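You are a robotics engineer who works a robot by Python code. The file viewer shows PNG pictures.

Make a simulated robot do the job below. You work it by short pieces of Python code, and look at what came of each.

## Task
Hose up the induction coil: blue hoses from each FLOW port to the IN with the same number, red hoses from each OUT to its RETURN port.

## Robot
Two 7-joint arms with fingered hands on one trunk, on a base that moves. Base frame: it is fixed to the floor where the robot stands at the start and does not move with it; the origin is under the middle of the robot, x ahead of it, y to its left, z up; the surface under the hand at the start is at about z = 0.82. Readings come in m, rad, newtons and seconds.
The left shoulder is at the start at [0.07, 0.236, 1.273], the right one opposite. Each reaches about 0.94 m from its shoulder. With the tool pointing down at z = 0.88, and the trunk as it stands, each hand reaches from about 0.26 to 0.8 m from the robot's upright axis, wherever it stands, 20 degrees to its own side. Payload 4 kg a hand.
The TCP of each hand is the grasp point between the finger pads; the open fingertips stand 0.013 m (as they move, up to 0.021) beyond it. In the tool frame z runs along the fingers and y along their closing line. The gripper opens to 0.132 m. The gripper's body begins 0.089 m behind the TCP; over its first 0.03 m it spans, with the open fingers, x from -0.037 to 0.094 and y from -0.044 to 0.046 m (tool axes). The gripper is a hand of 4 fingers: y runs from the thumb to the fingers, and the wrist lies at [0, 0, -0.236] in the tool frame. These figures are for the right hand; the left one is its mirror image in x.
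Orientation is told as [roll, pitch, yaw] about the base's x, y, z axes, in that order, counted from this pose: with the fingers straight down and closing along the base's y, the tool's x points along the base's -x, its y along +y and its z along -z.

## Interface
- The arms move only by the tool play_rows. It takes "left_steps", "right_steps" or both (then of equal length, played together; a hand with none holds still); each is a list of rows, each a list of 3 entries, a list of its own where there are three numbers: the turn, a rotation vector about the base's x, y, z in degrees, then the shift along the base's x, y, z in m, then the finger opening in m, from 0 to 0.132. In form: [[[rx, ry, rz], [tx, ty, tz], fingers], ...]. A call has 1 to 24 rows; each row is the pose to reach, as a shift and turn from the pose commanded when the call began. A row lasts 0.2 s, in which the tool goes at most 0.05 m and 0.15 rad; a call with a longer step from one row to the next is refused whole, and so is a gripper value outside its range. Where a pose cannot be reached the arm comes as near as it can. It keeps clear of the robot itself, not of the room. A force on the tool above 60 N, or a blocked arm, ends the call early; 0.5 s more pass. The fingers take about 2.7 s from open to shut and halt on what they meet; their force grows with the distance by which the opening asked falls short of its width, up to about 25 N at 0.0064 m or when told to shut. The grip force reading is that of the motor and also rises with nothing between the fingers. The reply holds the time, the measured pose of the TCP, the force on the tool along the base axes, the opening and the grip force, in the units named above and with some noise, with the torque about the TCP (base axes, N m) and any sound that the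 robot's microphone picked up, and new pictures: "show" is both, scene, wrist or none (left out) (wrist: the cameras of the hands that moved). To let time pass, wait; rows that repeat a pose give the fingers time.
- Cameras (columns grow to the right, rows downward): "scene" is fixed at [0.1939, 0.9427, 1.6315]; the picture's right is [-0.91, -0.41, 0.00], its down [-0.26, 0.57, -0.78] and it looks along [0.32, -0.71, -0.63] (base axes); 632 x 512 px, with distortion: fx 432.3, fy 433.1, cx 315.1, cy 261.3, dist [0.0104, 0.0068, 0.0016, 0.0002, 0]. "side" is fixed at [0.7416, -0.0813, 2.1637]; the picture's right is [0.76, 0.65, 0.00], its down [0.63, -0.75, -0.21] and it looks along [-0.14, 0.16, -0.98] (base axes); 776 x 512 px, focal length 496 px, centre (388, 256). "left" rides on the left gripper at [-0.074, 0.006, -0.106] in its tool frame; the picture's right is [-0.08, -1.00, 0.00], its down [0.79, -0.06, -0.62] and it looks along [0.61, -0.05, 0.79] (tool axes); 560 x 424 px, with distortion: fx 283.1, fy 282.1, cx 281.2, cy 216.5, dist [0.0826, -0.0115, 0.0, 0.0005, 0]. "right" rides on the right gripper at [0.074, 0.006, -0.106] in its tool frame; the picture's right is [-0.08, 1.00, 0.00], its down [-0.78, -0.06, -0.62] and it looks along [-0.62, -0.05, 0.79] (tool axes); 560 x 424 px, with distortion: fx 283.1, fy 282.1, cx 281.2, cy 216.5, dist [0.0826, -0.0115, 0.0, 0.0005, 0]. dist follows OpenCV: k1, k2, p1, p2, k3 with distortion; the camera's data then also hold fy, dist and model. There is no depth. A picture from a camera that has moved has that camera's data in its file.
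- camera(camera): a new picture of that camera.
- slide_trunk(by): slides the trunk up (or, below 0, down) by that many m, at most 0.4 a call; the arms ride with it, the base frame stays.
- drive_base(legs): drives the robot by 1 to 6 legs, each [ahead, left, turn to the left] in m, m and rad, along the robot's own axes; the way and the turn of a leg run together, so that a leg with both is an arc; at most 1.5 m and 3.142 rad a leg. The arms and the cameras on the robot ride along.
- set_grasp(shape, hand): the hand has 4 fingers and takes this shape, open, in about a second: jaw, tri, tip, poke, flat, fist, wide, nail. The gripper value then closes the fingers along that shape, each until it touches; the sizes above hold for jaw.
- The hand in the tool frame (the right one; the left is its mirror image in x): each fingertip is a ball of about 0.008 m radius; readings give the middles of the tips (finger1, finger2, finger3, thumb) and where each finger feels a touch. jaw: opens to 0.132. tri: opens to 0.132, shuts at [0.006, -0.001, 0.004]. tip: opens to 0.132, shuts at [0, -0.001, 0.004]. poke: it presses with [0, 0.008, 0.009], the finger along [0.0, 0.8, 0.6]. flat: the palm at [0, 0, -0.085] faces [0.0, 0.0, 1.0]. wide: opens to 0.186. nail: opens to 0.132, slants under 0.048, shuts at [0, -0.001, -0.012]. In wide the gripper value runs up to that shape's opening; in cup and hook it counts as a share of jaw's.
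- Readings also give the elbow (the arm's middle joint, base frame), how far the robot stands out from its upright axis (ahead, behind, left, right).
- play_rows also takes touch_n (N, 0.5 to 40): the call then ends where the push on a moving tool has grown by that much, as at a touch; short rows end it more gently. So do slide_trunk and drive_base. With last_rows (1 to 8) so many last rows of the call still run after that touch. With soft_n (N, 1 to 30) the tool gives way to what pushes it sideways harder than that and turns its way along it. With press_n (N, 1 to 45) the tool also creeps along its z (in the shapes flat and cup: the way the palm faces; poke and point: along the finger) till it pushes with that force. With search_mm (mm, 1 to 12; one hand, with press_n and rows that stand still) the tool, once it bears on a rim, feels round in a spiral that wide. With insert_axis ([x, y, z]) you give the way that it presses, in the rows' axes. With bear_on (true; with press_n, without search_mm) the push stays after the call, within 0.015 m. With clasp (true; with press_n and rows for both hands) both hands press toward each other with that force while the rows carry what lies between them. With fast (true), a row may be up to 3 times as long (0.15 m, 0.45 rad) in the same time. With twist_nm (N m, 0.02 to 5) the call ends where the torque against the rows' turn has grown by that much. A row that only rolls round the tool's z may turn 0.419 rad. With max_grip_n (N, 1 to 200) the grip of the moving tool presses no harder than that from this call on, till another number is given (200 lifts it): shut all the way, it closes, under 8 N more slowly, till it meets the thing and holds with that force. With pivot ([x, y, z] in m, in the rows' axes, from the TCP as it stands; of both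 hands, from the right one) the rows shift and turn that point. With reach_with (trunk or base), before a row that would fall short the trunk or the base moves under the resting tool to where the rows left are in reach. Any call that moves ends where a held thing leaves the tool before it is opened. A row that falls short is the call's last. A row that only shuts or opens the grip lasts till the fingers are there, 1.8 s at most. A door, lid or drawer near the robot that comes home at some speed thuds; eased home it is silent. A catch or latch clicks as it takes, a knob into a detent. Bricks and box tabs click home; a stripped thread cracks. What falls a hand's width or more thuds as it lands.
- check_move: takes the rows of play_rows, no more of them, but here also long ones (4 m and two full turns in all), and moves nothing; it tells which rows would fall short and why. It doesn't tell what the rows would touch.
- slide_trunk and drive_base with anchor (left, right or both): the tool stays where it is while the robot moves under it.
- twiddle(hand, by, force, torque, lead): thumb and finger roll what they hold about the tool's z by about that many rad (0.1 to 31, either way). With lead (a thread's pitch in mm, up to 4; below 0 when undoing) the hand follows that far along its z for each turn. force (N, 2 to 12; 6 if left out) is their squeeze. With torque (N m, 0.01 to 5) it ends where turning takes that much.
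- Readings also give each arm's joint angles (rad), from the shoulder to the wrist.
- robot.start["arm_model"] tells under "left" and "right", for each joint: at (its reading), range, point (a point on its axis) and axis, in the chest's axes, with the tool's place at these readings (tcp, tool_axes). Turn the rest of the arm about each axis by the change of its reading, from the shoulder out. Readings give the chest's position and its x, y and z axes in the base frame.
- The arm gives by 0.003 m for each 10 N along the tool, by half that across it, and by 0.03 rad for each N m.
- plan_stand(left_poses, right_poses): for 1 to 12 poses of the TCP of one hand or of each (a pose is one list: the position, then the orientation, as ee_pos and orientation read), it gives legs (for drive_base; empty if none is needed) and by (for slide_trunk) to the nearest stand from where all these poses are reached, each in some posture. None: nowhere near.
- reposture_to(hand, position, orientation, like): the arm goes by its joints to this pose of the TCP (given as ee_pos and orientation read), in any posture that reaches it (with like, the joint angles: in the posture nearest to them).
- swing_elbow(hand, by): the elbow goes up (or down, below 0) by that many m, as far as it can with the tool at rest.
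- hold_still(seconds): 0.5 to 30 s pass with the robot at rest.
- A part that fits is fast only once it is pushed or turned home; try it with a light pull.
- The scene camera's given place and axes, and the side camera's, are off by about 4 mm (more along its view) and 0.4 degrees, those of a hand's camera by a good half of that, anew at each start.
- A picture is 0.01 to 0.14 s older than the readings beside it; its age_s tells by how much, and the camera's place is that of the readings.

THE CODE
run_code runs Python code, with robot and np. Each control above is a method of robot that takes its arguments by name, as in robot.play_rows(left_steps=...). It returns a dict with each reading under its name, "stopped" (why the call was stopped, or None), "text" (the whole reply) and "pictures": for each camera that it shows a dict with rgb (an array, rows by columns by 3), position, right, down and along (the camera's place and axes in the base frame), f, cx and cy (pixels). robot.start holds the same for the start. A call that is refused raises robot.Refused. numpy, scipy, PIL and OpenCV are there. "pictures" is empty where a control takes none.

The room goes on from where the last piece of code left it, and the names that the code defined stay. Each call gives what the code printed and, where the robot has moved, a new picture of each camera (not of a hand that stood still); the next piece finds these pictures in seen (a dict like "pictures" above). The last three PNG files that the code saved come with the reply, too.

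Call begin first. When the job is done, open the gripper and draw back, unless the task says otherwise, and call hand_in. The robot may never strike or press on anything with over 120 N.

Request:
begin()

```text
The code runs in /workdir/runs/start0.
clock: 0.0
left_ee_pos: [0.4807, 0.3336, 1.2583]
left_orientation: [0.0, 0.002, 0.0]
left_force: [0.4, 0.0, 0.3]
left_torque: [0.0, -0.01, 0.02]
left_grip_width: 0.132
left_grip_force: 0.0
left_shape: jaw
left_fingertips: [[-0.0227, 0.0742, 0.0047], [0.0002, 0.0739, 0.0054], [0.0229, 0.0737, 0.0051], [0.0004, -0.0763, 0.0045]]
left_joint angles: [-0.314, 2.555, 0.557, 1.716, -1.408, 0.904, -2.47]
left_elbow: [0.1858, 0.4171, 1.5505]
right_ee_pos: [0.4092, -0.0282, 1.2638]
right_orientation: [-0.002, 0.003, 0.002]
right_force: [0.4, -0.2, -1.2]
right_torque: [-0.01, -0.02, -0.03]
right_grip_width: 0.1319
right_grip_force: 0.0
right_shape: jaw
right_fingertips: [[0.0236, 0.0744, 0.0051], [0.0005, 0.0742, 0.0051], [-0.0224, 0.0741, 0.0048], [-0.0001, -0.0752, 0.0037]]
right_joint angles: [2.503, 0.274, -1.749, 1.798, -1.461, 0.888, 1.491]
right_elbow: [0.2787, -0.3005, 1.5457]
trunk travel left (down, up): [-0.752, 0.188]
robot x, y, heading: [-0.0024, 0.0001, 0.005]
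stands out: [0.581, 0.288, 0.499, 0.359]
chest position: [0.0035, 0.0008, 1.2739]
chest axes: [[1.0, 0.0, -0.0029], [0.0, 1.0, -0.001], [0.0029, 0.001, 1.0]]
at 0 s; pictures: scene, right, left, side
```

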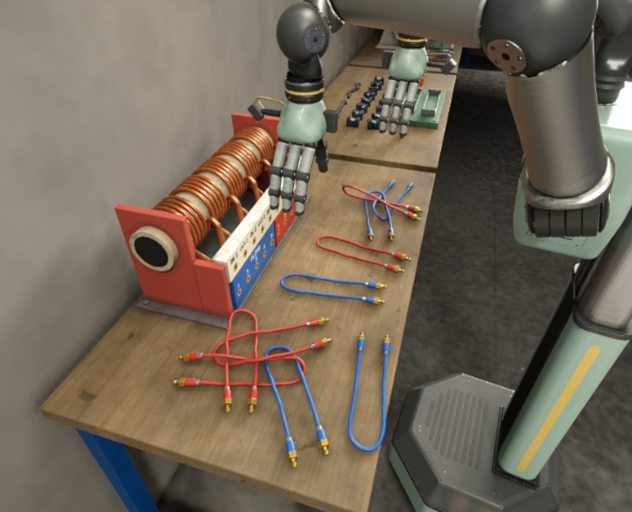

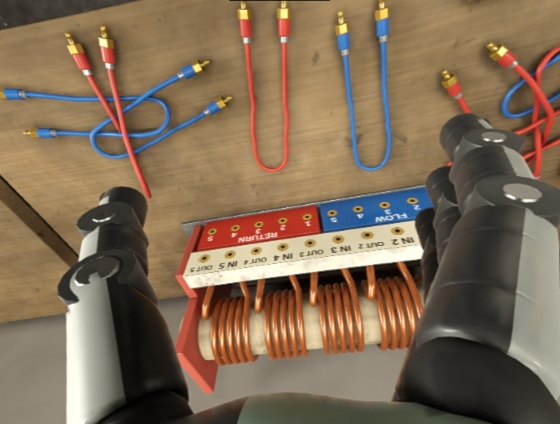

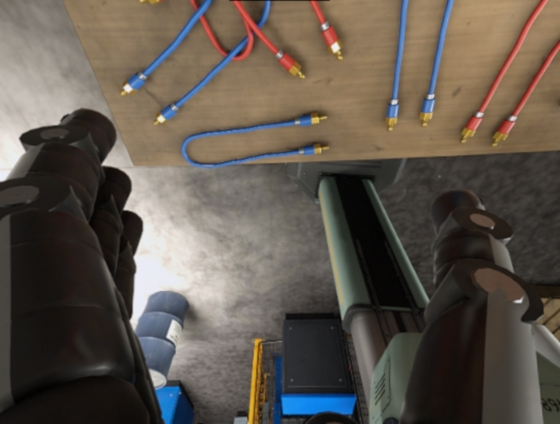

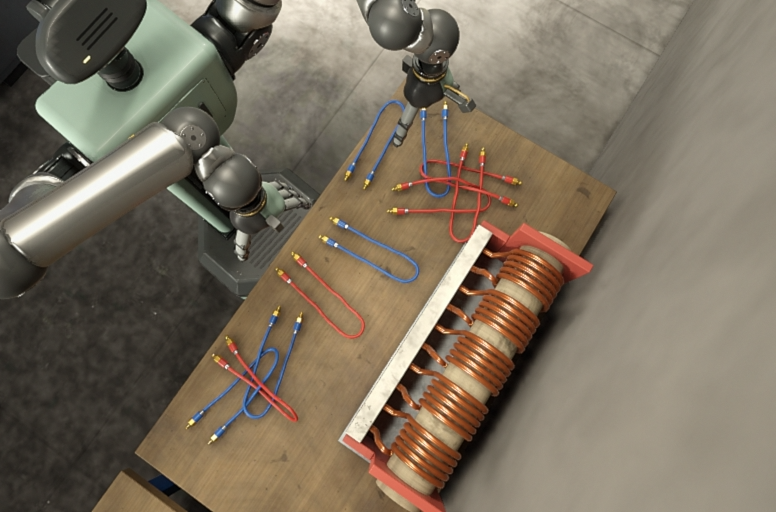

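```python
import os, cv2, json
from PIL import Image
print(os.getcwd(), os.listdir('.'))
s=robot.start
for k,v in s.items():
    if k not in ('pictures','text'): print(k, v)
for k,p in s['pictures'].items():
    print(k,{a:(b if a!='rgb' else b.shape) for a,b in p.items()})
def up(p,name,sc=2,box=None):
    im=p['rgb'] if isinstance(p,dict) else p
    if box is not None: im=im[box[1]:box[3],box[0]:box[2]]
    im=cv2.resize(np.ascontiguousarray(im),None,fx=sc,fy=sc,interpolation=cv2.INTER_CUBIC)
    Image.fromarray(im).save(name)
up(s['pictures']['side'],'a.png',3,(130,80,630,512))
up(s['pictures']['scene'],'b.png',3,(100,100,460,480))
up(s['pictures']['right'],'c.png',4,(160,170,440,400))
```

```text
/workdir/runs/start0 ['now.json', '.link', '.new', '.mark', '.shown', 'printed.txt', 'pics']
stopped None
clock 0.0
left_ee_pos [0.4807, 0.3336, 1.2583]
left_orientation [0.0, 0.002, 0.0]
left_force [0.4, 0.0, 0.3]
left_torque [0.0, -0.01, 0.02]
left_grip_width 0.132
left_grip_force 0.0
left_shape jaw
left_fingertips [[-0.0227, 0.0742, 0.0047], [0.0002, 0.0739, 0.0054], [0.0229, 0.0737, 0.0051], [0.0004, -0.0763, 0.0045]]
left_joint angles [-0.314, 2.555, 0.557, 1.716, -1.408, 0.904, -2.47]
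left_elbow [0.1858, 0.4171, 1.5505]
right_ee_pos [0.4092, -0.0282, 1.2638]
right_orientation [-0.002, 0.003, 0.002]
right_force [0.4, -0.2, -1.2]
right_torque [-0.01, -0.02, -0.03]
right_grip_width 0.1319
right_grip_force 0.0
right_shape jaw
right_fingertips [[0.0236, 0.0744, 0.0051], [0.0005, 0.0742, 0.0051], [-0.0224, 0.0741, 0.0048], [-0.0001, -0.0752, 0.0037]]
right_joint angles [2.503, 0.274, -1.749, 1.798, -1.461, 0.888, 1.491]
right_elbow [0.2787, -0.3005, 1.5457]
trunk travel left (down, up) [-0.752, 0.188]
robot x, y, heading [-0.0024, 0.0001, 0.005]
stands out [0.581, 0.288, 0.499, 0.359]
chest position [0.0035, 0.0008, 1.2739]
chest axes [[1.0, 0.0, -0.0029], [0.0, 1.0, -0.001], [0.0029, 0.001, 1.0]]
arm_model {'left': {'at': [-0.31381, 2.55551, 0.55624, 1.71496, -1.40848, 0.90373, -2.46947], 'range': [[-1.15192, 2.96706], [-0.40143, 2.56563], [-2.56563, 2.56563], [0.03491, 2.51327], [-1.46608, 1.46608], [-2.00713, 2.00713], [-3.00197, 3.00197]], 'point': [[0.0663, 0.161, 0.0006], [0.0663, 0.2343, 0.0007], [0.0928, 0.2919, 0.0834], [0.183, 0.4124, 0.2769], [0.4336, 0.2833, 0.2747], [0.4723, 0.3317, 0.2264], [0.4725, 0.3317, 0.1714]], 'axis': [[0.0, -1.0, -0.001], [0.9521, 0.0003, -0.3059], [-0.2548, -0.5524, -0.7937], [0.359, 0.7081, -0.6081], [-0.3812, -0.4835, -0.788], [-0.7827, 0.6223, -0.0031], [-0.0049, -0.0011, 1.0]], 'slides': [False, False, False, False, False, False, False], 'tcp': [0.4734, 0.3319, -0.01], 'tool_axes': [[-1.0, -0.0004, -0.0049], [-0.0004, 1.0, 0.0011], [0.0049, 0.0011, -1.0]]}, 'right': {'at': [2.50263, 0.27454, -1.74899, 1.79804, -1.46014, 0.88837, 1.49121], 'range': [[-1.15192, 2.96706], [-0.40143, 2.56563], [-2.56563, 2.56563], [0.03491, 2.51327], [-1.46608, 1.46608], [-2.00713, 2.00713], [-3.00197, 3.00197]], 'point': [[0.0663, -0.1635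, 0.0003], [0.0663, -0.2367, 0.0002], [0.1259, -0.265, 0.0809], [0.2743, -0.3014, 0.2726], [0.3401, -0.0273, 0.2783], [0.401, -0.032, 0.2291], [0.4013, -0.0319, 0.1741]], 'axis': [[0.0, -1.0, -0.001], [0.8045, 0.0006, -0.594], [0.5717, -0.2718, 0.7741], [-0.7632, 0.1701, 0.6234], [0.6249, -0.0514, 0.779], [0.0793, 0.9968, 0.0022], [0.0048, 0.0018, -1.0]], 'slides': [False, False, False, False, False, False, False], 'tcp': [0.4022, -0.0316, -0.0073], 'tool_axes': [[-1.0, -0.0001, -0.0048], [-0.0001, 1.0, 0.0018], [0.0048, 0.0018, -1.0]]}}
scene {'position': array([0.1939, 0.9427, 1.6315]), 'right': array([-0.911 , -0.4124,  0.    ]), 'down': array([-0.2592,  0.5727, -0.7777]), 'along': array([ 0.3207, -0.7085, -0.6286]), 'f': 432.3, 'cx': 315.1, 'cy': 261.3, 'fy': 433.1, 'dist': array([0.0104, 0.0068, 0.0016, 0.0002, 0.    ]), 'model': 'radial', 'age_s': 0.088, 'rgb': (512, 632, 3)}
right {'position': array([ 0.3367, -0.0229,  1.3694]), 'right': array([ 7.640e-02,  9.971e-01, -7.000e-04]), 'down': array([ 0.7861, -0.0598,  0.6152]), 'along': array([ 0.6133, -0.0476, -0.7884]), 'f': 283.1, 'cx': 281.2, 'cy': 216.5, 'fy': 282.1, 'dist': array([ 0.0826, -0.0115,  0.    ,  0.0005,  0.    ]), 'model': 'radial', 'age_s': 0.107, 'rgb': (424, 560, 3)}
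left {'position': array([0.5558, 0.3384, 1.3653]), 'right': array([ 0.0775, -0.997 ,  0.001 ]), 'down': array([-0.784 , -0.0603,  0.6179]), 'along': array([-0.6159, -0.0487, -0.7863]), 'f': 283.1, 'cx': 281.2, 'cy': 216.5, 'fy': 282.1, 'dist': array([ 0.0826, -0.0115,  0.    ,  0.0005,  0.    ]), 'model': 'radial', 'age_s': 0.093, 'rgb': (424, 560, 3)}
side {'position': array([ 0.7416, -0.0813,  2.1637]), 'right': array([0.7632, 0.6462, 0.    ]), 'down': array([ 0.6313, -0.7456, -0.2132]), 'along': array([-0.1377,  0.1627, -0.977 ]), 'f': 495.6, 'cx': 388.0, 'cy': 256.0, 'age_s': 0.093, 'rgb': (512, 776, 3)}
at 0 s; pictures: a.png, b.png, c.png
```

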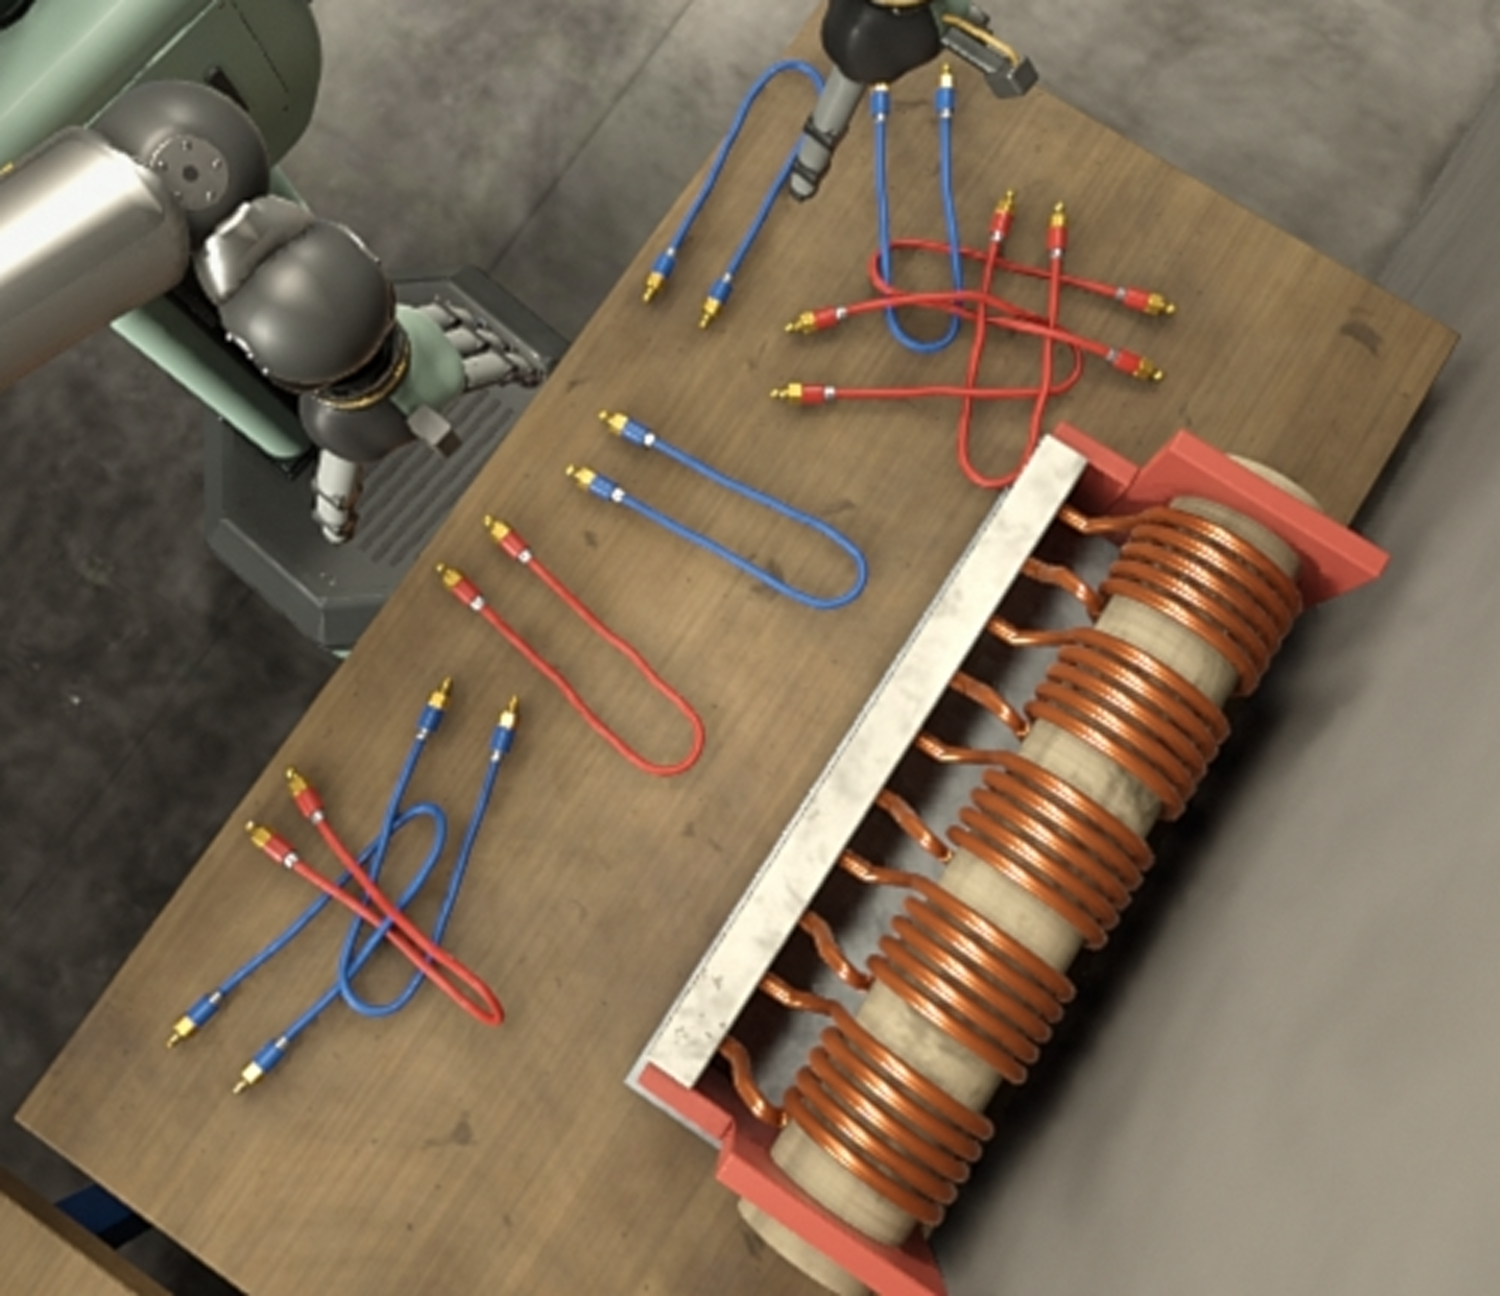

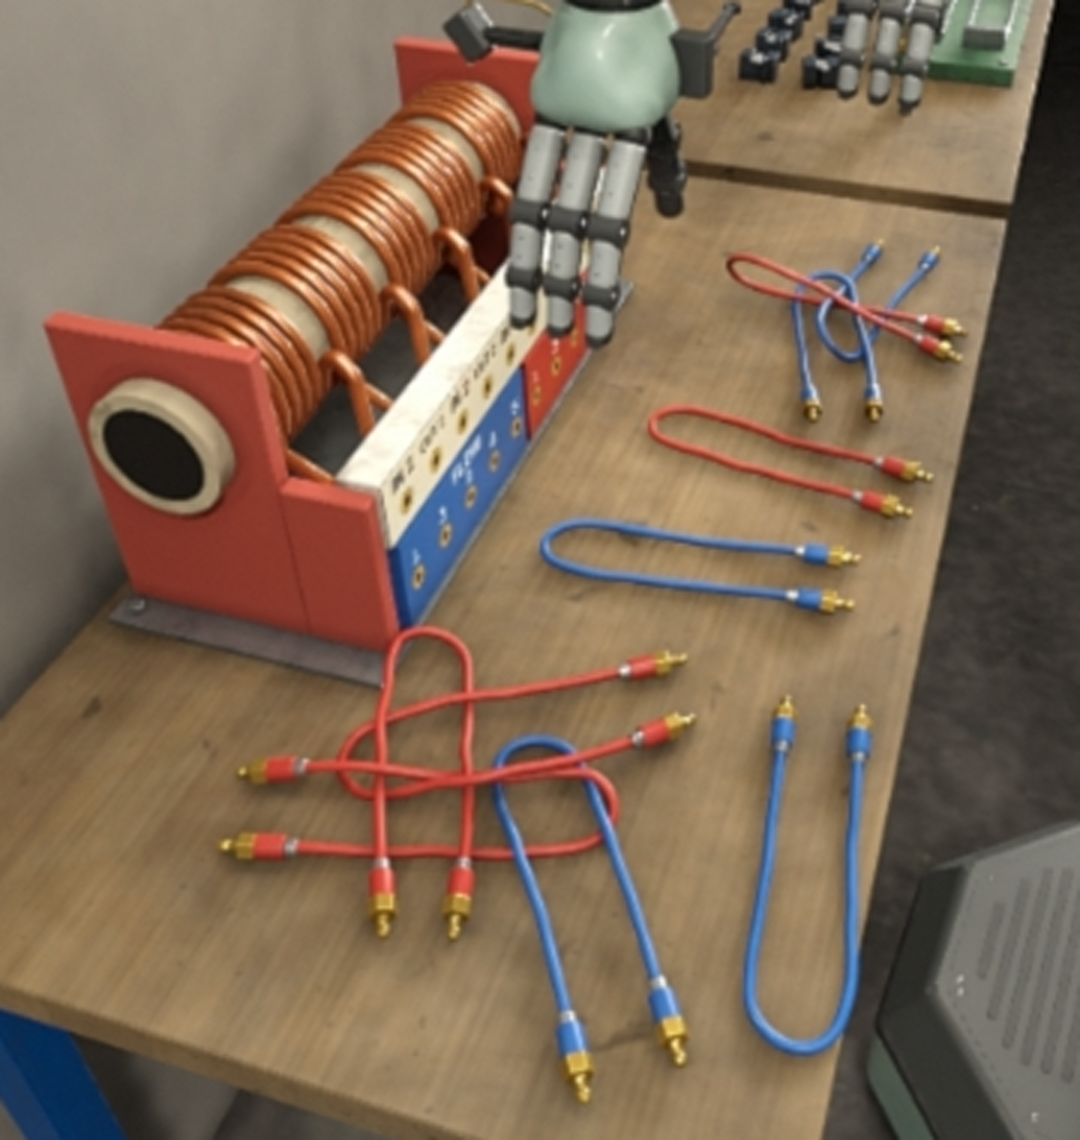

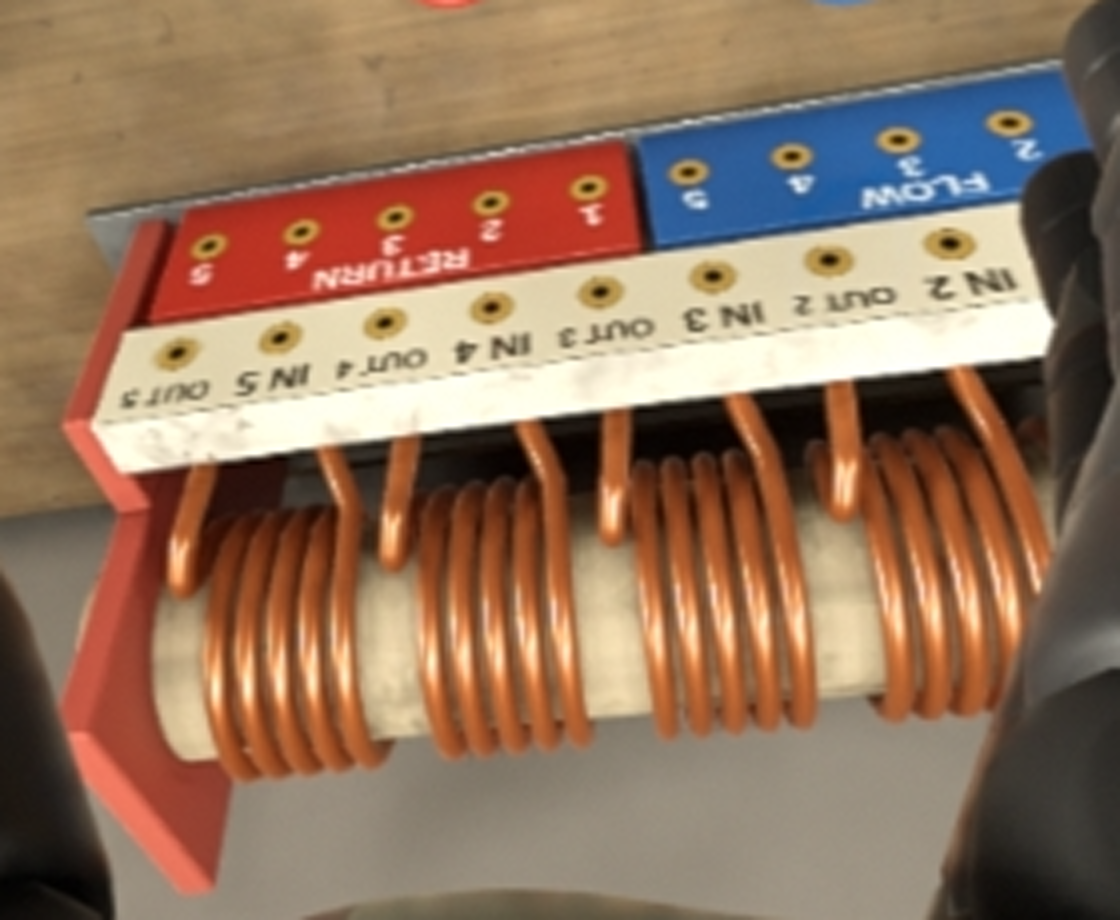

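```python
import time
lib=r'''
import numpy as np, cv2, time
from PIL import Image
from scipy.spatial.transform import Rotation as Rot
def Kd(p):
    K=np.array([[p['f'],0,p['cx']],[0,p.get('fy',p['f']),p['cy']],[0,0,1.]])
    return K,np.array(p.get('dist',np.zeros(5)),float)
def camR(p):
    R=np.array([p['right'],p['down'],p['along']],float).T
    u,_,vt=np.linalg.svd(R); return u@vt
def ray(p,uv):
    K,d=Kd(p)
    x=cv2.undistortPoints(np.array([[uv]],float),K,d)[0,0]
    v=camR(p)@np.array([x[0],x[1],1.]); return np.array(p['position'],float),v/np.linalg.norm(v)
def onz(p,uv,z):
    o,v=ray(p,uv); return o+v*(z-o[2])/v[2]
def onplane(p,uv,p0,n):
    o,v=ray(p,uv); return o+v*((np.array(p0)-o)@n)/(v@n)
def proj(p,X):
    K,d=Kd(p); X=np.atleast_2d(np.array(X,float))
    Y=(X-np.array(p['position']))@camR(p)
    r=cv2.projectPoints(Y,np.zeros(3),np.zeros(3),K,d)[0][:,0]
    return r[0] if len(r)==1 else r
def tri(obs):
    A=np.zeros((3,3));b=np.zeros(3);rs=[]
    for p,uv in obs:
        o,v=ray(p,uv);M=np.eye(3)-np.outer(v,v);A+=M;b+=M@o;rs.append((o,M))
    X=np.linalg.solve(A,b)
    return X,[float(np.linalg.norm(M@(X-o))) for o,M in rs]
def up(p,name,sc=2,box=None,pts=None,grid=0):
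    im=p['rgb'] if isinstance(p,dict) else p
    x0=y0=0
    if box is not None:
        box=[int(max(0,b)) for b in box]
        im=im[box[1]:box[3],box[0]:box[2]];x0,y0=box[0],box[1]
    h,w=im.shape[:2]
    im=cv2.resize(np.ascontiguousarray(im),None,fx=sc,fy=sc,interpolation=cv2.INTER_CUBIC)
    if grid:
        for x in range((x0//grid+1)*grid,x0+w,grid):
            X=int((x-x0+.5)*sc);cv2.line(im,(X,0),(X,8),(255,255,0),1);cv2.putText(im,str(x),(X-12,20),0,.4,(255,255,0),1)
        for y in range((y0//grid+1)*grid,y0+h,grid):
            Y=int((y-y0+.5)*sc);cv2.line(im,(0,Y),(8,Y),(255,255,0),1);cv2.putText(im,str(y),(10,Y+4),0,.4,(255,255,0),1)
    if pts is not None:
        for q in np.atleast_2d(pts):
            c=(int(round((q[0]-x0+.5)*sc-.5)),int(round((q[1]-y0+.5)*sc-.5)))
            cv2.drawMarker(im,c,(0,255,0),cv2.MARKER_CROSS,9,1)
    if name: Image.fromarray(im).save(name)
    return im
R0=np.diag([-1.,1,-1])
def o2R(o): return Rot.from_euler('xyz',o).as_matrix()@R0
def R2o(R): return Rot.from_matrix(R@R0.T).as_euler('xyz')
def unit(v): v=np.array(v,float); return v/np.linalg.norm(v)
np.set_printoptions(precision=4,suppress=True,linewidth=160)
'''
open('lib.py','w').write(lib); exec(lib)
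P=s['pictures']
def sd(x,y): return (130+(x+.5)/3-.5,80+(y+.5)/3-.5)
def sc(x,y): return (100+(x+.5)/3-.5,100+(y+.5)/3-.5)
def rr(x,y): return (160+(x+.5)/4-.5,170+(y+.5)/4-.5)
print('tips')
for a,b in [((600,414),(855,604)),((567,469),(860,558)),((485,517),(912,513)),((437,566),(932,477)),((645,300),(862,705)),((701,325),(787,697)),((771,393),(686,657)),((786,329),(695,717)),((1173,308),(220,845)),((1163,376),(238,772)),((168,1045),(938,248)),((236,1091),(881,242))]:
    print(tri([(P['side'],sd(*a)),(P['scene'],sc(*b))]))
print('ports')
for a,b in [((688,172),(517,428)),((791,156),(495,460)),((898,139),(471,497)),((1009,122),(446,535)),((589,187),(537,395)),((949,243),(463,421)),((829,260),(488,386))]:
    print(tri([(P['right'],rr(*a)),(P['scene'],sc(*b))]))
print(tri([(P['side'],sd(1050,434)),(P['scene'],sc(382,492))]))
print(tri([(P['side'],sd(655,1062)),(P['right'],rr(95,421))]))
```

```text
tips
(array([0.3624, 0.1193, 0.8356]), [0.003087471765415657, 0.003087471765415537])
(array([0.3753, 0.0604, 0.8366]), [0.003806140714032756, 0.0038061407140326233])
(array([ 0.3488, -0.0217,  0.8364]), [0.004221570099764477, 0.0042215700997645005])
(array([ 0.3459, -0.0837,  0.836 ]), [0.0038230295137366603, 0.0038230295137366226])
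(array([0.3216, 0.2304, 0.8379]), [0.0038442990844015728, 0.0038442990844015936])
(array([0.3788, 0.2464, 0.8372]), [0.004686905195563338, 0.0046869051955633866])
(array([0.4715, 0.2384, 0.8356]), [0.004278742482330271, 0.004278742482330171])
(array([0.4405, 0.2954, 0.8347]), [0.003332685640695336, 0.0033326856406953095])
(array([0.7067, 0.5489, 0.8357]), [0.004360404785332301, 0.00436040478533215])
(array([0.7394, 0.4894, 0.8332]), [0.003374887632745147, 0.003374887632745009])
(array([ 0.4558, -0.5326,  0.8406]), [0.004150011679444273, 0.004150011679444249])
(array([ 0.5257, -0.5221,  0.8386]), [0.004591293912159333, 0.004591293912159212])
ports
(array([0.7296, 0.0592, 0.8696]), [0.005121223615079015, 0.005121223615079177])
(array([0.7224, 0.1144, 0.8708]), [0.005618799136767924, 0.005618799136767904])
(array([0.7161, 0.1704, 0.8697]), [0.005515337255078991, 0.005515337255078891])
(array([0.7091, 0.2259, 0.8702]), [0.005521818504881791, 0.005521818504881944])
(array([0.7359, 0.0041, 0.8713]), [0.0060639242266788095, 0.006063924226678838])
(array([0.7163, 0.1702, 0.9554]), [0.005499396760770873, 0.0054993967607705856])
(array([0.7229, 0.1148, 0.9559]), [0.005477928542144328, 0.005477928542144135])
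(array([0.6984, 0.3191, 0.9972]), [0.0017502053436367516, 0.0017502053436367765])
(array([ 0.772 , -0.2564,  0.9837]), [0.0005101251108011342, 0.0005101251108011854])
at 0 s; pictures: none, as the robot has not moved
```

```python
lib2=r'''
ST=dict(last=None,grip={'left':0.132,'right':0.132})
def upd(r):
    ST['last']=r; return r
def pose(h,r=None):
    r=r or ST['last']; return np.array(r[h+'_ee_pos'],float),o2R(r[h+'_orientation'])
def brief(h=None,r=None):
    r=r or ST['last']
    for k in ([h] if h else ['left','right']):
        print(k,'p',r[k+'_ee_pos'],'o',np.round(np.degrees(r[k+'_orientation']),1),'F',r[k+'_force'],'T',r[k+'_torque'],'w',r[k+'_grip_width'],'gf',r[k+'_grip_force'],'q',np.round(r[k+'_joint angles'],2))
    extra(r)
KNOWN=('clock','left_','right_','trunk travel','robot x','stands out','chest ')
def extra(r):
    if r.get('stopped'): print('STOPPED',r['stopped'])
    for l in r['text'].split('\n'):
        if l.strip() and not l.startswith(KNOWN): print('  >',l)
def rows_to(p0,Ra,p1,Rb,g,step=0.03,astep=0.12,n=None,rv=None):
    if rv is None: rv=Rot.from_matrix(Rb@Ra.T).as_rotvec()
    d=np.array(p1)-p0
    if n is None: n=int(max(1,np.ceil(np.linalg.norm(d)/step),np.ceil(np.linalg.norm(rv)/astep)))
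    return [(p0+d*(i+1)/n,Rot.from_rotvec(rv*(i+1)/n).as_matrix()@Ra,g) for i in range(n)]
def rel(path,p0,Ra):
    return [[np.degrees(Rot.from_matrix(R@Ra.T).as_rotvec()).tolist(),(np.array(p)-p0).tolist(),float(g)] for p,R,g in path]
def play(paths,chunk=20,**kw):
    # paths: dict hand-> list of absolute (p,R,g)
    n=max(len(v) for v in paths.values())
    paths={h:list(v)+[v[-1]]*(n-len(v)) for h,v in paths.items()}
    base={h:pose(h) for h in paths}
    for i in range(0,n,chunk):
        a={h+'_steps':rel(v[i:i+chunk],*base[h]) for h,v in paths.items()}
        r=upd(robot.play_rows(**a,**kw))
        for h,v in paths.items():
            base[h]=v[min(n,i+chunk)-1][:2]; ST['grip'][h]=v[min(n,i+chunk)-1][2]
        if r['stopped']: break
    return r
def move(h,p=None,R=None,g=None,step=0.03,astep=0.12,n=None,rv=None,**kw):
    p0,Ra=pose(h)
    if p is None:p=p0
    if R is None:R=Ra
    if g is None:g=ST['grip'][h]
    return play({h:rows_to(p0,Ra,p,R,g,step,astep,n,rv)},**kw)
def shift(h,d,n=None,step=0.02,**kw):
    d=np.array(d,float)
    if n is None:n=int(max(1,np.ceil(np.linalg.norm(d)/step)))
    return upd(robot.play_rows(**{h+'_steps':[[[0,0,0],(d*(i+1)/n).tolist(),ST['grip'][h]] for i in range(n)]},**kw))
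def grip(h,g,n=1,**kw):
    ST['grip'][h]=g
    return upd(robot.play_rows(**{h+'_steps':[[[0,0,0],[0,0,0],g]]*n},**kw))
def cam(c):
    r=robot.camera(camera=c); p=r['pictures'][c]
    if 'left_ee_pos' in r: upd(r)
    p=dict(p); p['r']={k:v for k,v in ST['last'].items() if k not in('pictures',)}; p['name']=c
    return p
AM=robot.start['arm_model']
def fk(h,q,full=False):
    m=AM[h];R=np.eye(3);t=np.zeros(3);pts=[];axs=[]
    for i in range(7):
        a=unit(m['axis'][i]);c=np.array(m['point'][i])
        pts.append(R@c+t);axs.append(R@a)
        Ri=Rot.from_rotvec(a*(q[i]-m['at'][i])).as_matrix()
        t=t+R@(c-Ri@c);R=R@Ri
    p=R@np.array(m['tcp'])+t;Rt=R@np.array(m['tool_axes']).T
    return (p,Rt,np.array(pts),np.array(axs)) if full else (p,Rt)
def chest(r=None):
    r=r or ST['last']; return np.array(r['chest position']),np.array(r['chest axes']).T
def ik(h,p,R,q0,ch=None,it=100,center=0.02):
    c,C=ch or chest(); p=C.T@(np.array(p)-c);R=C.T@R
    rg=np.array(AM[h]['range']);q=np.clip(np.array(q0,float),rg[:,0],rg[:,1]);mid=rg.mean(1);hw=(rg[:,1]-rg[:,0])/2
    for k in range(it):
        pp,RR,pts,axs=fk(h,q,True)
        e=np.r_[p-pp,0.3*Rot.from_matrix(R@RR.T).as_rotvec()]
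        J=np.r_[np.cross(axs,pp-pts).T,0.3*axs.T]
        Ji=J.T@np.linalg.inv(J@J.T+1e-4*np.eye(6))
        u=(q-mid)/hw
        dq=Ji@e+(np.eye(7)-Ji@J)@(-center*5*u**3*(k<it-15))
        dq*=min(1,0.3/max(1e-9,np.abs(dq).max()))
        q=np.clip(q+dq,rg[:,0],rg[:,1])
    return q,np.linalg.norm(e),np.min(np.minimum(q-rg[:,0],rg[:,1]-q))
def Rz(a): return Rot.from_euler('z',a,degrees=True).as_matrix()
def Ry(a): return Rot.from_euler('y',a,degrees=True).as_matrix()
def Rx(a): return Rot.from_euler('x',a,degrees=True).as_matrix()
'''
open('lib2.py','w').write(lib2); exec(lib2)
upd(robot.start)
for h in ('left','right'):
    p,R=fk(h,s[h+'_joint angles']);c,C=chest();print(C@p+c,pose(h)[0])
# reach survey: hand tilted back by t, plug heading yaw; camera behind the plug
def HR(h,yaw,t,flip=False):
    R=R0 if (h=='right')!=flip else Rz(180)@R0
    return Rz(yaw)@Ry(-t)@R
rng=np.random.default_rng(0)
for h in ('right','left'):
  for flip in (False,True):
    for y in (0.27,0.03,-0.22):
        p=[0.70-0.12*(y-0.03),y,0.87]
        res=[]
        for k in range(6):
            rg=np.array(AM[h]['range']);q0=np.array([0.8,0.4,0,1.2,0,0,0])+rng.normal(size=7)*[.4,.3,.8,.3,.5,.8,1.8]
            q,e,m=ik(h,p,HR(h,7,20,flip),q0,it=60)
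            res.append((e>1e-3,-m,q))
        res.sort(key=lambda a:a[:2]);print(h,flip,y,res[0][0],round(-res[0][1],2),np.round(res[0][2],2))
for sh in ('tri','tip','nail'):
    r=upd(robot.set_grasp(shape=sh,hand='right'));print(sh,r['right_fingertips'])
    for g in (0.04,0.02):
        r=grip('right',g,2);print(g,r['right_grip_width'],r['right_fingertips'])
    globals()['im_'+sh]=(cam('right'),cam('scene'))
im=np.hstack([up(globals()['im_'+sh][0],None,1) for sh in ('tri','tip','nail')]);Image.fromarray(im).save('a.png')
im=np.hstack([up(globals()['im_'+sh][1],None,4,(350,20,470,160)) for sh in ('tri','tip','nail')]);Image.fromarray(im).save('b.png')
print(r['text'])
```

```text
[0.4767 0.3323 1.262 ] [0.4807 0.3336 1.2583]
[ 0.4057 -0.0309  1.2655] [ 0.4092 -0.0282  1.2638]
right False 0.27 True 0.0 [ 1.27 -0.4  -2.32  0.03  1.22  1.79  2.61]
right False 0.03 False 0.26 [ 1.11 -0.05 -0.91  0.79 -1.21 -0.95  0.23]
right False -0.22 False 0.44 [ 0.68  0.04  0.08  1.17 -0.74 -1.5  -1.04]
right True 0.27 True 0.0 [ 2.94 -0.4   0.26  0.03 -1.47  0.49  0.73]
right True 0.03 False 0.29 [ 1.36 -0.03 -1.53  0.81 -1.17 -0.4  -2.52]
right True -0.22 False 0.47 [ 1.62  0.44 -2.09  1.15 -0.84  0.03 -2.48]
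left False 0.27 False 0.37 [ 0.46  0.04  0.07  1.53 -0.21 -1.64 -1.32]
left False 0.03 False 0.29 [ 0.68 -0.11 -0.43  1.2  -0.17 -1.56 -0.85]
left False -0.22 True 0.01 [ 1.05 -0.39 -0.58  0.4   0.01 -1.28 -0.67]
left True 0.27 False 0.49 [ 1.59  0.66 -1.96  1.43 -0.98 -0.2  -2.26]
left True 0.03 False 0.25 [ 0.67 -0.15 -0.5   1.18  0.39 -1.55  1.81]
left True -0.22 True 0.0 [ 1.91 -0.4   2.57  1.24  0.34  0.44 -0.26]
tri [[0.0236, 0.0744, 0.0051], [0.0005, 0.0742, 0.0051], [-0.0235, 0.0988, -0.0088], [-0.0007, -0.0753, 0.0042]]
0.04 0.0408 [[0.0229, 0.028, 0.0053], [-0.0002, 0.0275, 0.0046], [-0.0234, 0.0996, -0.0101], [-0.0002, -0.0301, 0.003]]
0.02 0.0205 [[0.0227, 0.0181, 0.0051], [-0.0002, 0.0185, 0.005], [-0.0225, 0.1017, -0.0122], [-0.0004, -0.0194, 0.003]]
tip [[0.0228, 0.0944, -0.0059], [0.0002, 0.0724, 0.0057], [-0.0225, 0.1017, -0.0122], [-0.0003, -0.0709, 0.0058]]
0.04 0.04 [[0.0229, 0.101, -0.0107], [-0.0003, 0.0274, 0.0047], [-0.0225, 0.1033, -0.012], [-0.0002, -0.03, 0.0028]]
0.02 0.0184 [[0.0234, 0.0972, -0.0081], [0.0006, 0.0172, 0.0049], [-0.023, 0.0984, -0.0084], [0.0005, -0.0179, 0.0039]]
nail [[0.0226, 0.1019, -0.0127], [0.0002, 0.0715, 0.0056], [-0.0231, 0.1015, -0.0119], [-0.0002, -0.0709, 0.0058]]
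0.04 0.037 [[0.0226, 0.1019, -0.0127], [0.0, 0.0244, -0.0122], [-0.0224, 0.1008, -0.0111], [-0.0003, -0.0291, -0.0132]]
0.02 0.0201 [[0.0233, 0.0986, -0.0089], [-0.0001, 0.0183, -0.0113], [-0.0231, 0.1028, -0.0118], [0.0, -0.0197, -0.0119]]
clock: 16.4
left_ee_pos: [0.4806, 0.3331, 1.2583]
left_orientation: [-0.002, 0.002, 0.0]
left_force: [0.1, -0.2, 0.4]
left_mean force: [-0.08, 0.25, 0.11]
left_torque: [-0.03, -0.02, -0.03]
left_grip_width: 0.132
left_grip_force: 0.2
left_shape: jaw
left_fingertips: [[-0.0227, 0.0742, 0.0047], [0.0002, 0.0739, 0.0054], [0.0229, 0.0737, 0.0051], [0.0004, -0.0763, 0.0045]]
left_joint angles: [-0.314, 2.557, 0.557, 1.714, -1.408, 0.906, -2.47]
left_elbow: [0.1858, 0.4171, 1.5505]
right_ee_pos: [0.4079, -0.0313, 1.2623]
right_orientation: [-0.003, 0.003, 0.002]
right_force: [-0.2, 0.4, 0.3]
right_mean force: [-0.01, -0.02, -0.18]
right_torque: [0.0, 0.04, 0.01]
right_grip_width: 0.0201
right_grip_force: 0.1
right_shape: nail
right_fingertips: [[0.0233, 0.0986, -0.0089], [-0.0001, 0.0183, -0.0113], [-0.0231, 0.1028, -0.0118], [0.0, -0.0197, -0.0119]]
right_joint angles: [2.505, 0.278, -1.747, 1.803, -1.463, 0.89, 1.492]
right_elbow: [0.2775, -0.3024, 1.5437]
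right joints allow a turn about the tool's z of: [1.396, -4.887]
trunk travel left (down, up): [-0.752, 0.188]
robot x, y, heading: [-0.0024, 0.0001, 0.005]
stands out: [0.581, 0.288, 0.499, 0.36]
chest position: [0.0035, 0.0008, 1.2739]
chest axes: [[1.0, 0.0, -0.0029], [0.0, 1.0, -0.0009], [0.0029, 0.0009, 1.0]]
at 16 s; pictures: scene, right, side, a.png, b.png
```

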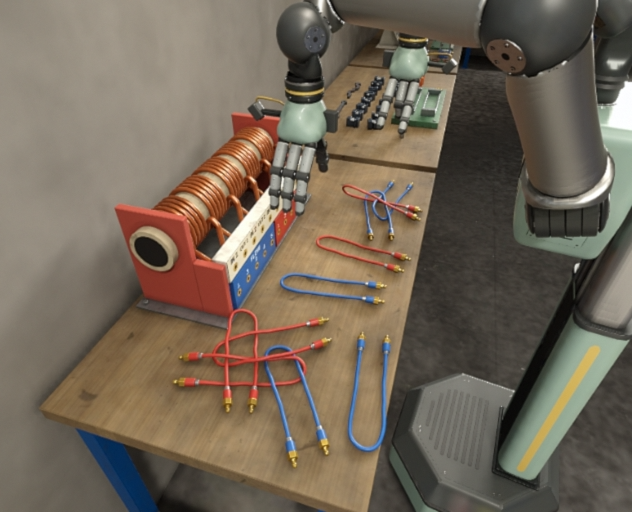

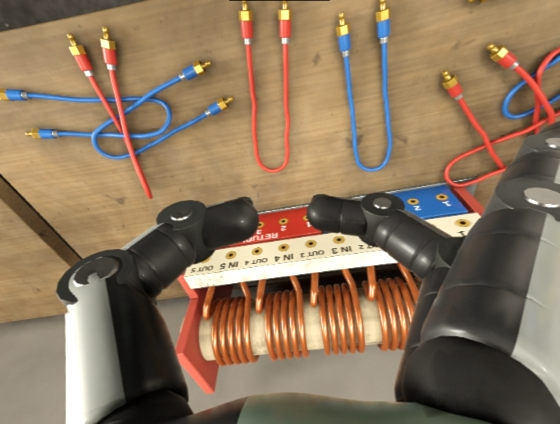

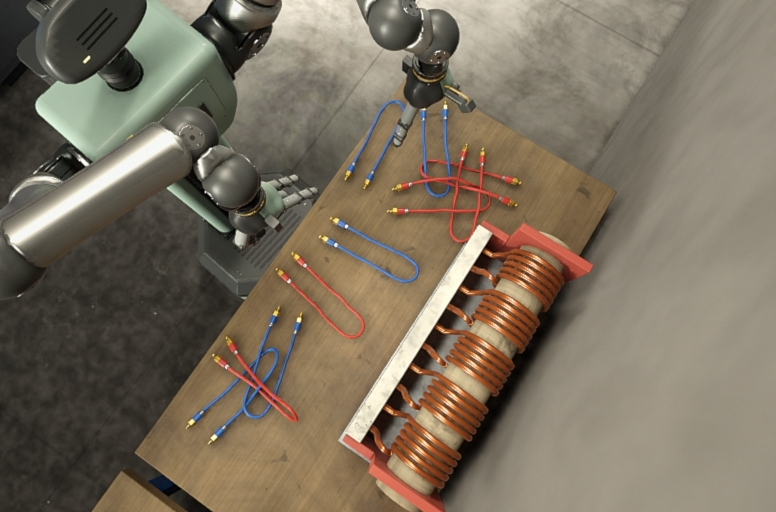

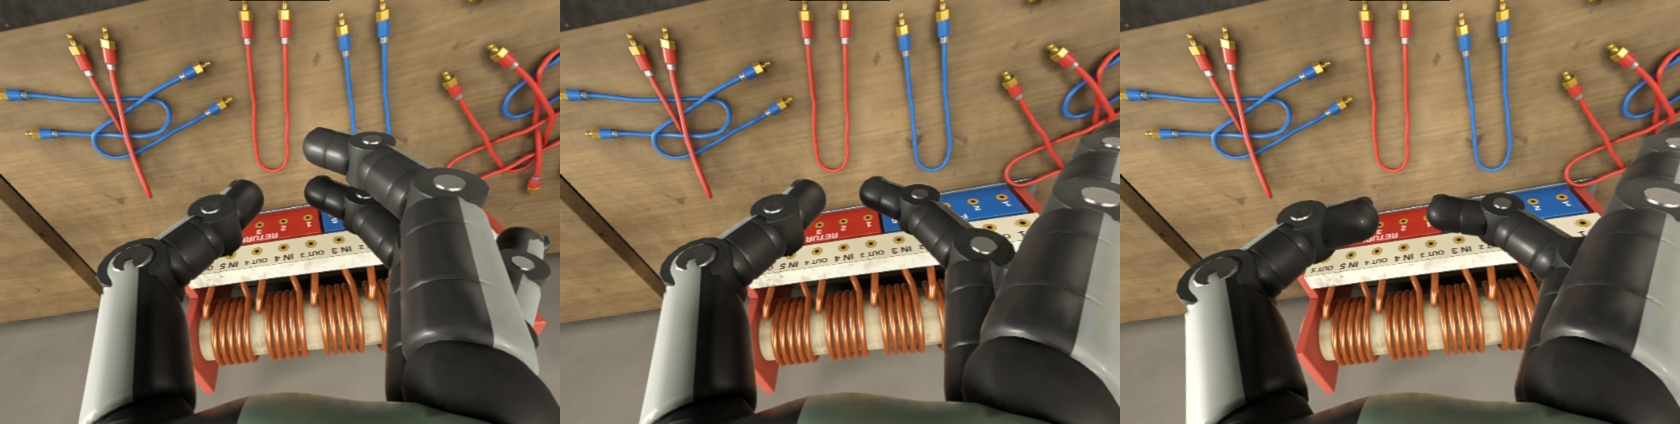

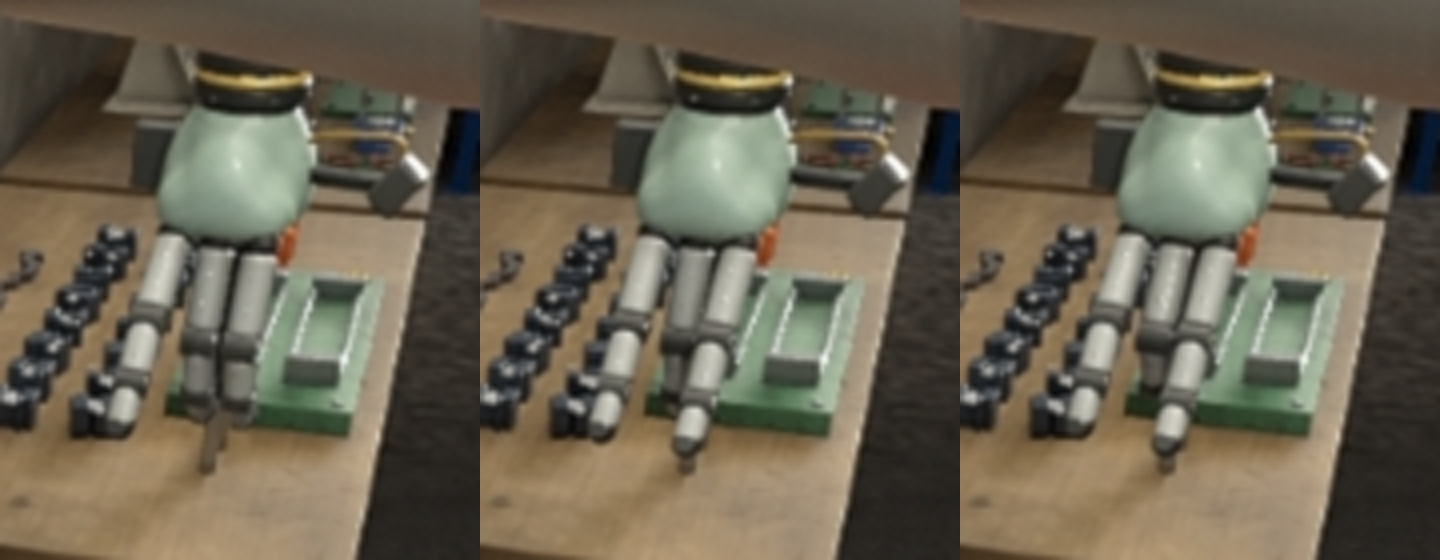

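```python
r=upd(robot.set_grasp(shape='jaw',hand='right'));ST['grip']['right']=0.132
V=[]
def look(h,p,R,**kw):
    r=move(h,p,R,**kw); extra(r)
    robot.hold_still(seconds=0.5)
    c=cam(h); V.append(c); return c
c1=look('right',[0.42,0.02,0.95],HR('right',0,0));brief('right')
c2=look('right',[0.39,0.09,0.89],HR('right',0,0));brief('right')
c3=look('right',[0.38,-0.05,0.89],HR('right',0,0));brief('right')
up(c1,'a.png',2);up(c2,'b.png',2);up(c3,'c.png',2)
print(ST['last']['text'])
```

```text
> right joints allow a turn about the tool's z of: [1.222, -4.014]
right p [0.4208, 0.0196, 0.9513] o [-0.1 -0.2  0.1] F [-0.8, -0.3, -0.8] T [-0.01, 0.0, -0.01] w 0.1317 gf 0.0 q [ 2.01  0.06 -2.07  1.94 -0.99  0.25  1.84]
  > right joints allow a turn about the tool's z of: [1.222, -4.014]
  > right joints allow a turn about the tool's z of: [1.222, -2.094]
right p [0.3903, 0.0917, 0.8906] o [ 0.1  0.1 -0.1] F [0.2, -0.5, 0.0] T [0.0, 0.0, 0.02] w 0.1317 gf 0.0 q [ 1.86 -0.16 -2.08  1.78 -0.97  0.17  1.92]
  > right joints allow a turn about the tool's z of: [1.222, -2.094]
  > right joints allow a turn about the tool's z of: [1.222, -4.887]
right p [0.3779, -0.0508, 0.8892] o [ 0.2  0.1 -0.1] F [-0.4, -0.2, 0.0] T [-0.03, 0.02, 0.01] w 0.1317 gf 0.2 q [ 1.92  0.19 -2.21  2.14 -0.91  0.01  1.84]
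  > right joints allow a turn about the tool's z of: [1.222, -4.887]
clock: 24.5
left_ee_pos: [0.4807, 0.335, 1.2586]
left_orientation: [-0.002, 0.002, 0.0]
left_force: [0.3, 0.3, 0.0]
left_torque: [-0.03, -0.03, 0.0]
left_grip_width: 0.132
left_grip_force: 0.3
left_shape: jaw
left_fingertips: [[-0.0227, 0.0742, 0.0047], [0.0002, 0.0739, 0.0054], [0.0229, 0.0737, 0.0051], [0.0004, -0.0763, 0.0045]]
left_joint angles: [-0.312, 2.553, 0.557, 1.717, -1.408, 0.904, -2.47]
left_elbow: [0.188, 0.4123, 1.5497]
right_ee_pos: [0.3779, -0.0508, 0.8892]
right_orientation: [0.004, 0.002, -0.001]
right_force: [-0.4, -0.2, 0.0]
right_torque: [-0.03, 0.02, 0.01]
right_grip_width: 0.1317
right_grip_force: 0.2
right_shape: jaw
right_fingertips: [[0.0222, 0.0743, 0.0048], [0.0002, 0.0728, 0.0045], [-0.0232, 0.0735, 0.0046], [-0.0005, -0.0762, 0.0031]]
right_joint angles: [1.923, 0.19, -2.206, 2.136, -0.911, 0.014, 1.838]
right_elbow: [0.3997, -0.2748, 1.373]
right joints allow a turn about the tool's z of: [1.222, -4.887]
trunk travel left (down, up): [-0.752, 0.188]
robot x, y, heading: [-0.0024, 0.0001, 0.005]
stands out: [0.581, 0.288, 0.5, 0.354]
chest position: [0.0042, 0.0024, 1.2718]
chest axes: [[1.0, 0.0, -0.0032], [0.0, 1.0, -0.0014], [0.0032, 0.0014, 1.0]]
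at 25 s; pictures: scene, right, side, a.png, b.png, c.png
```

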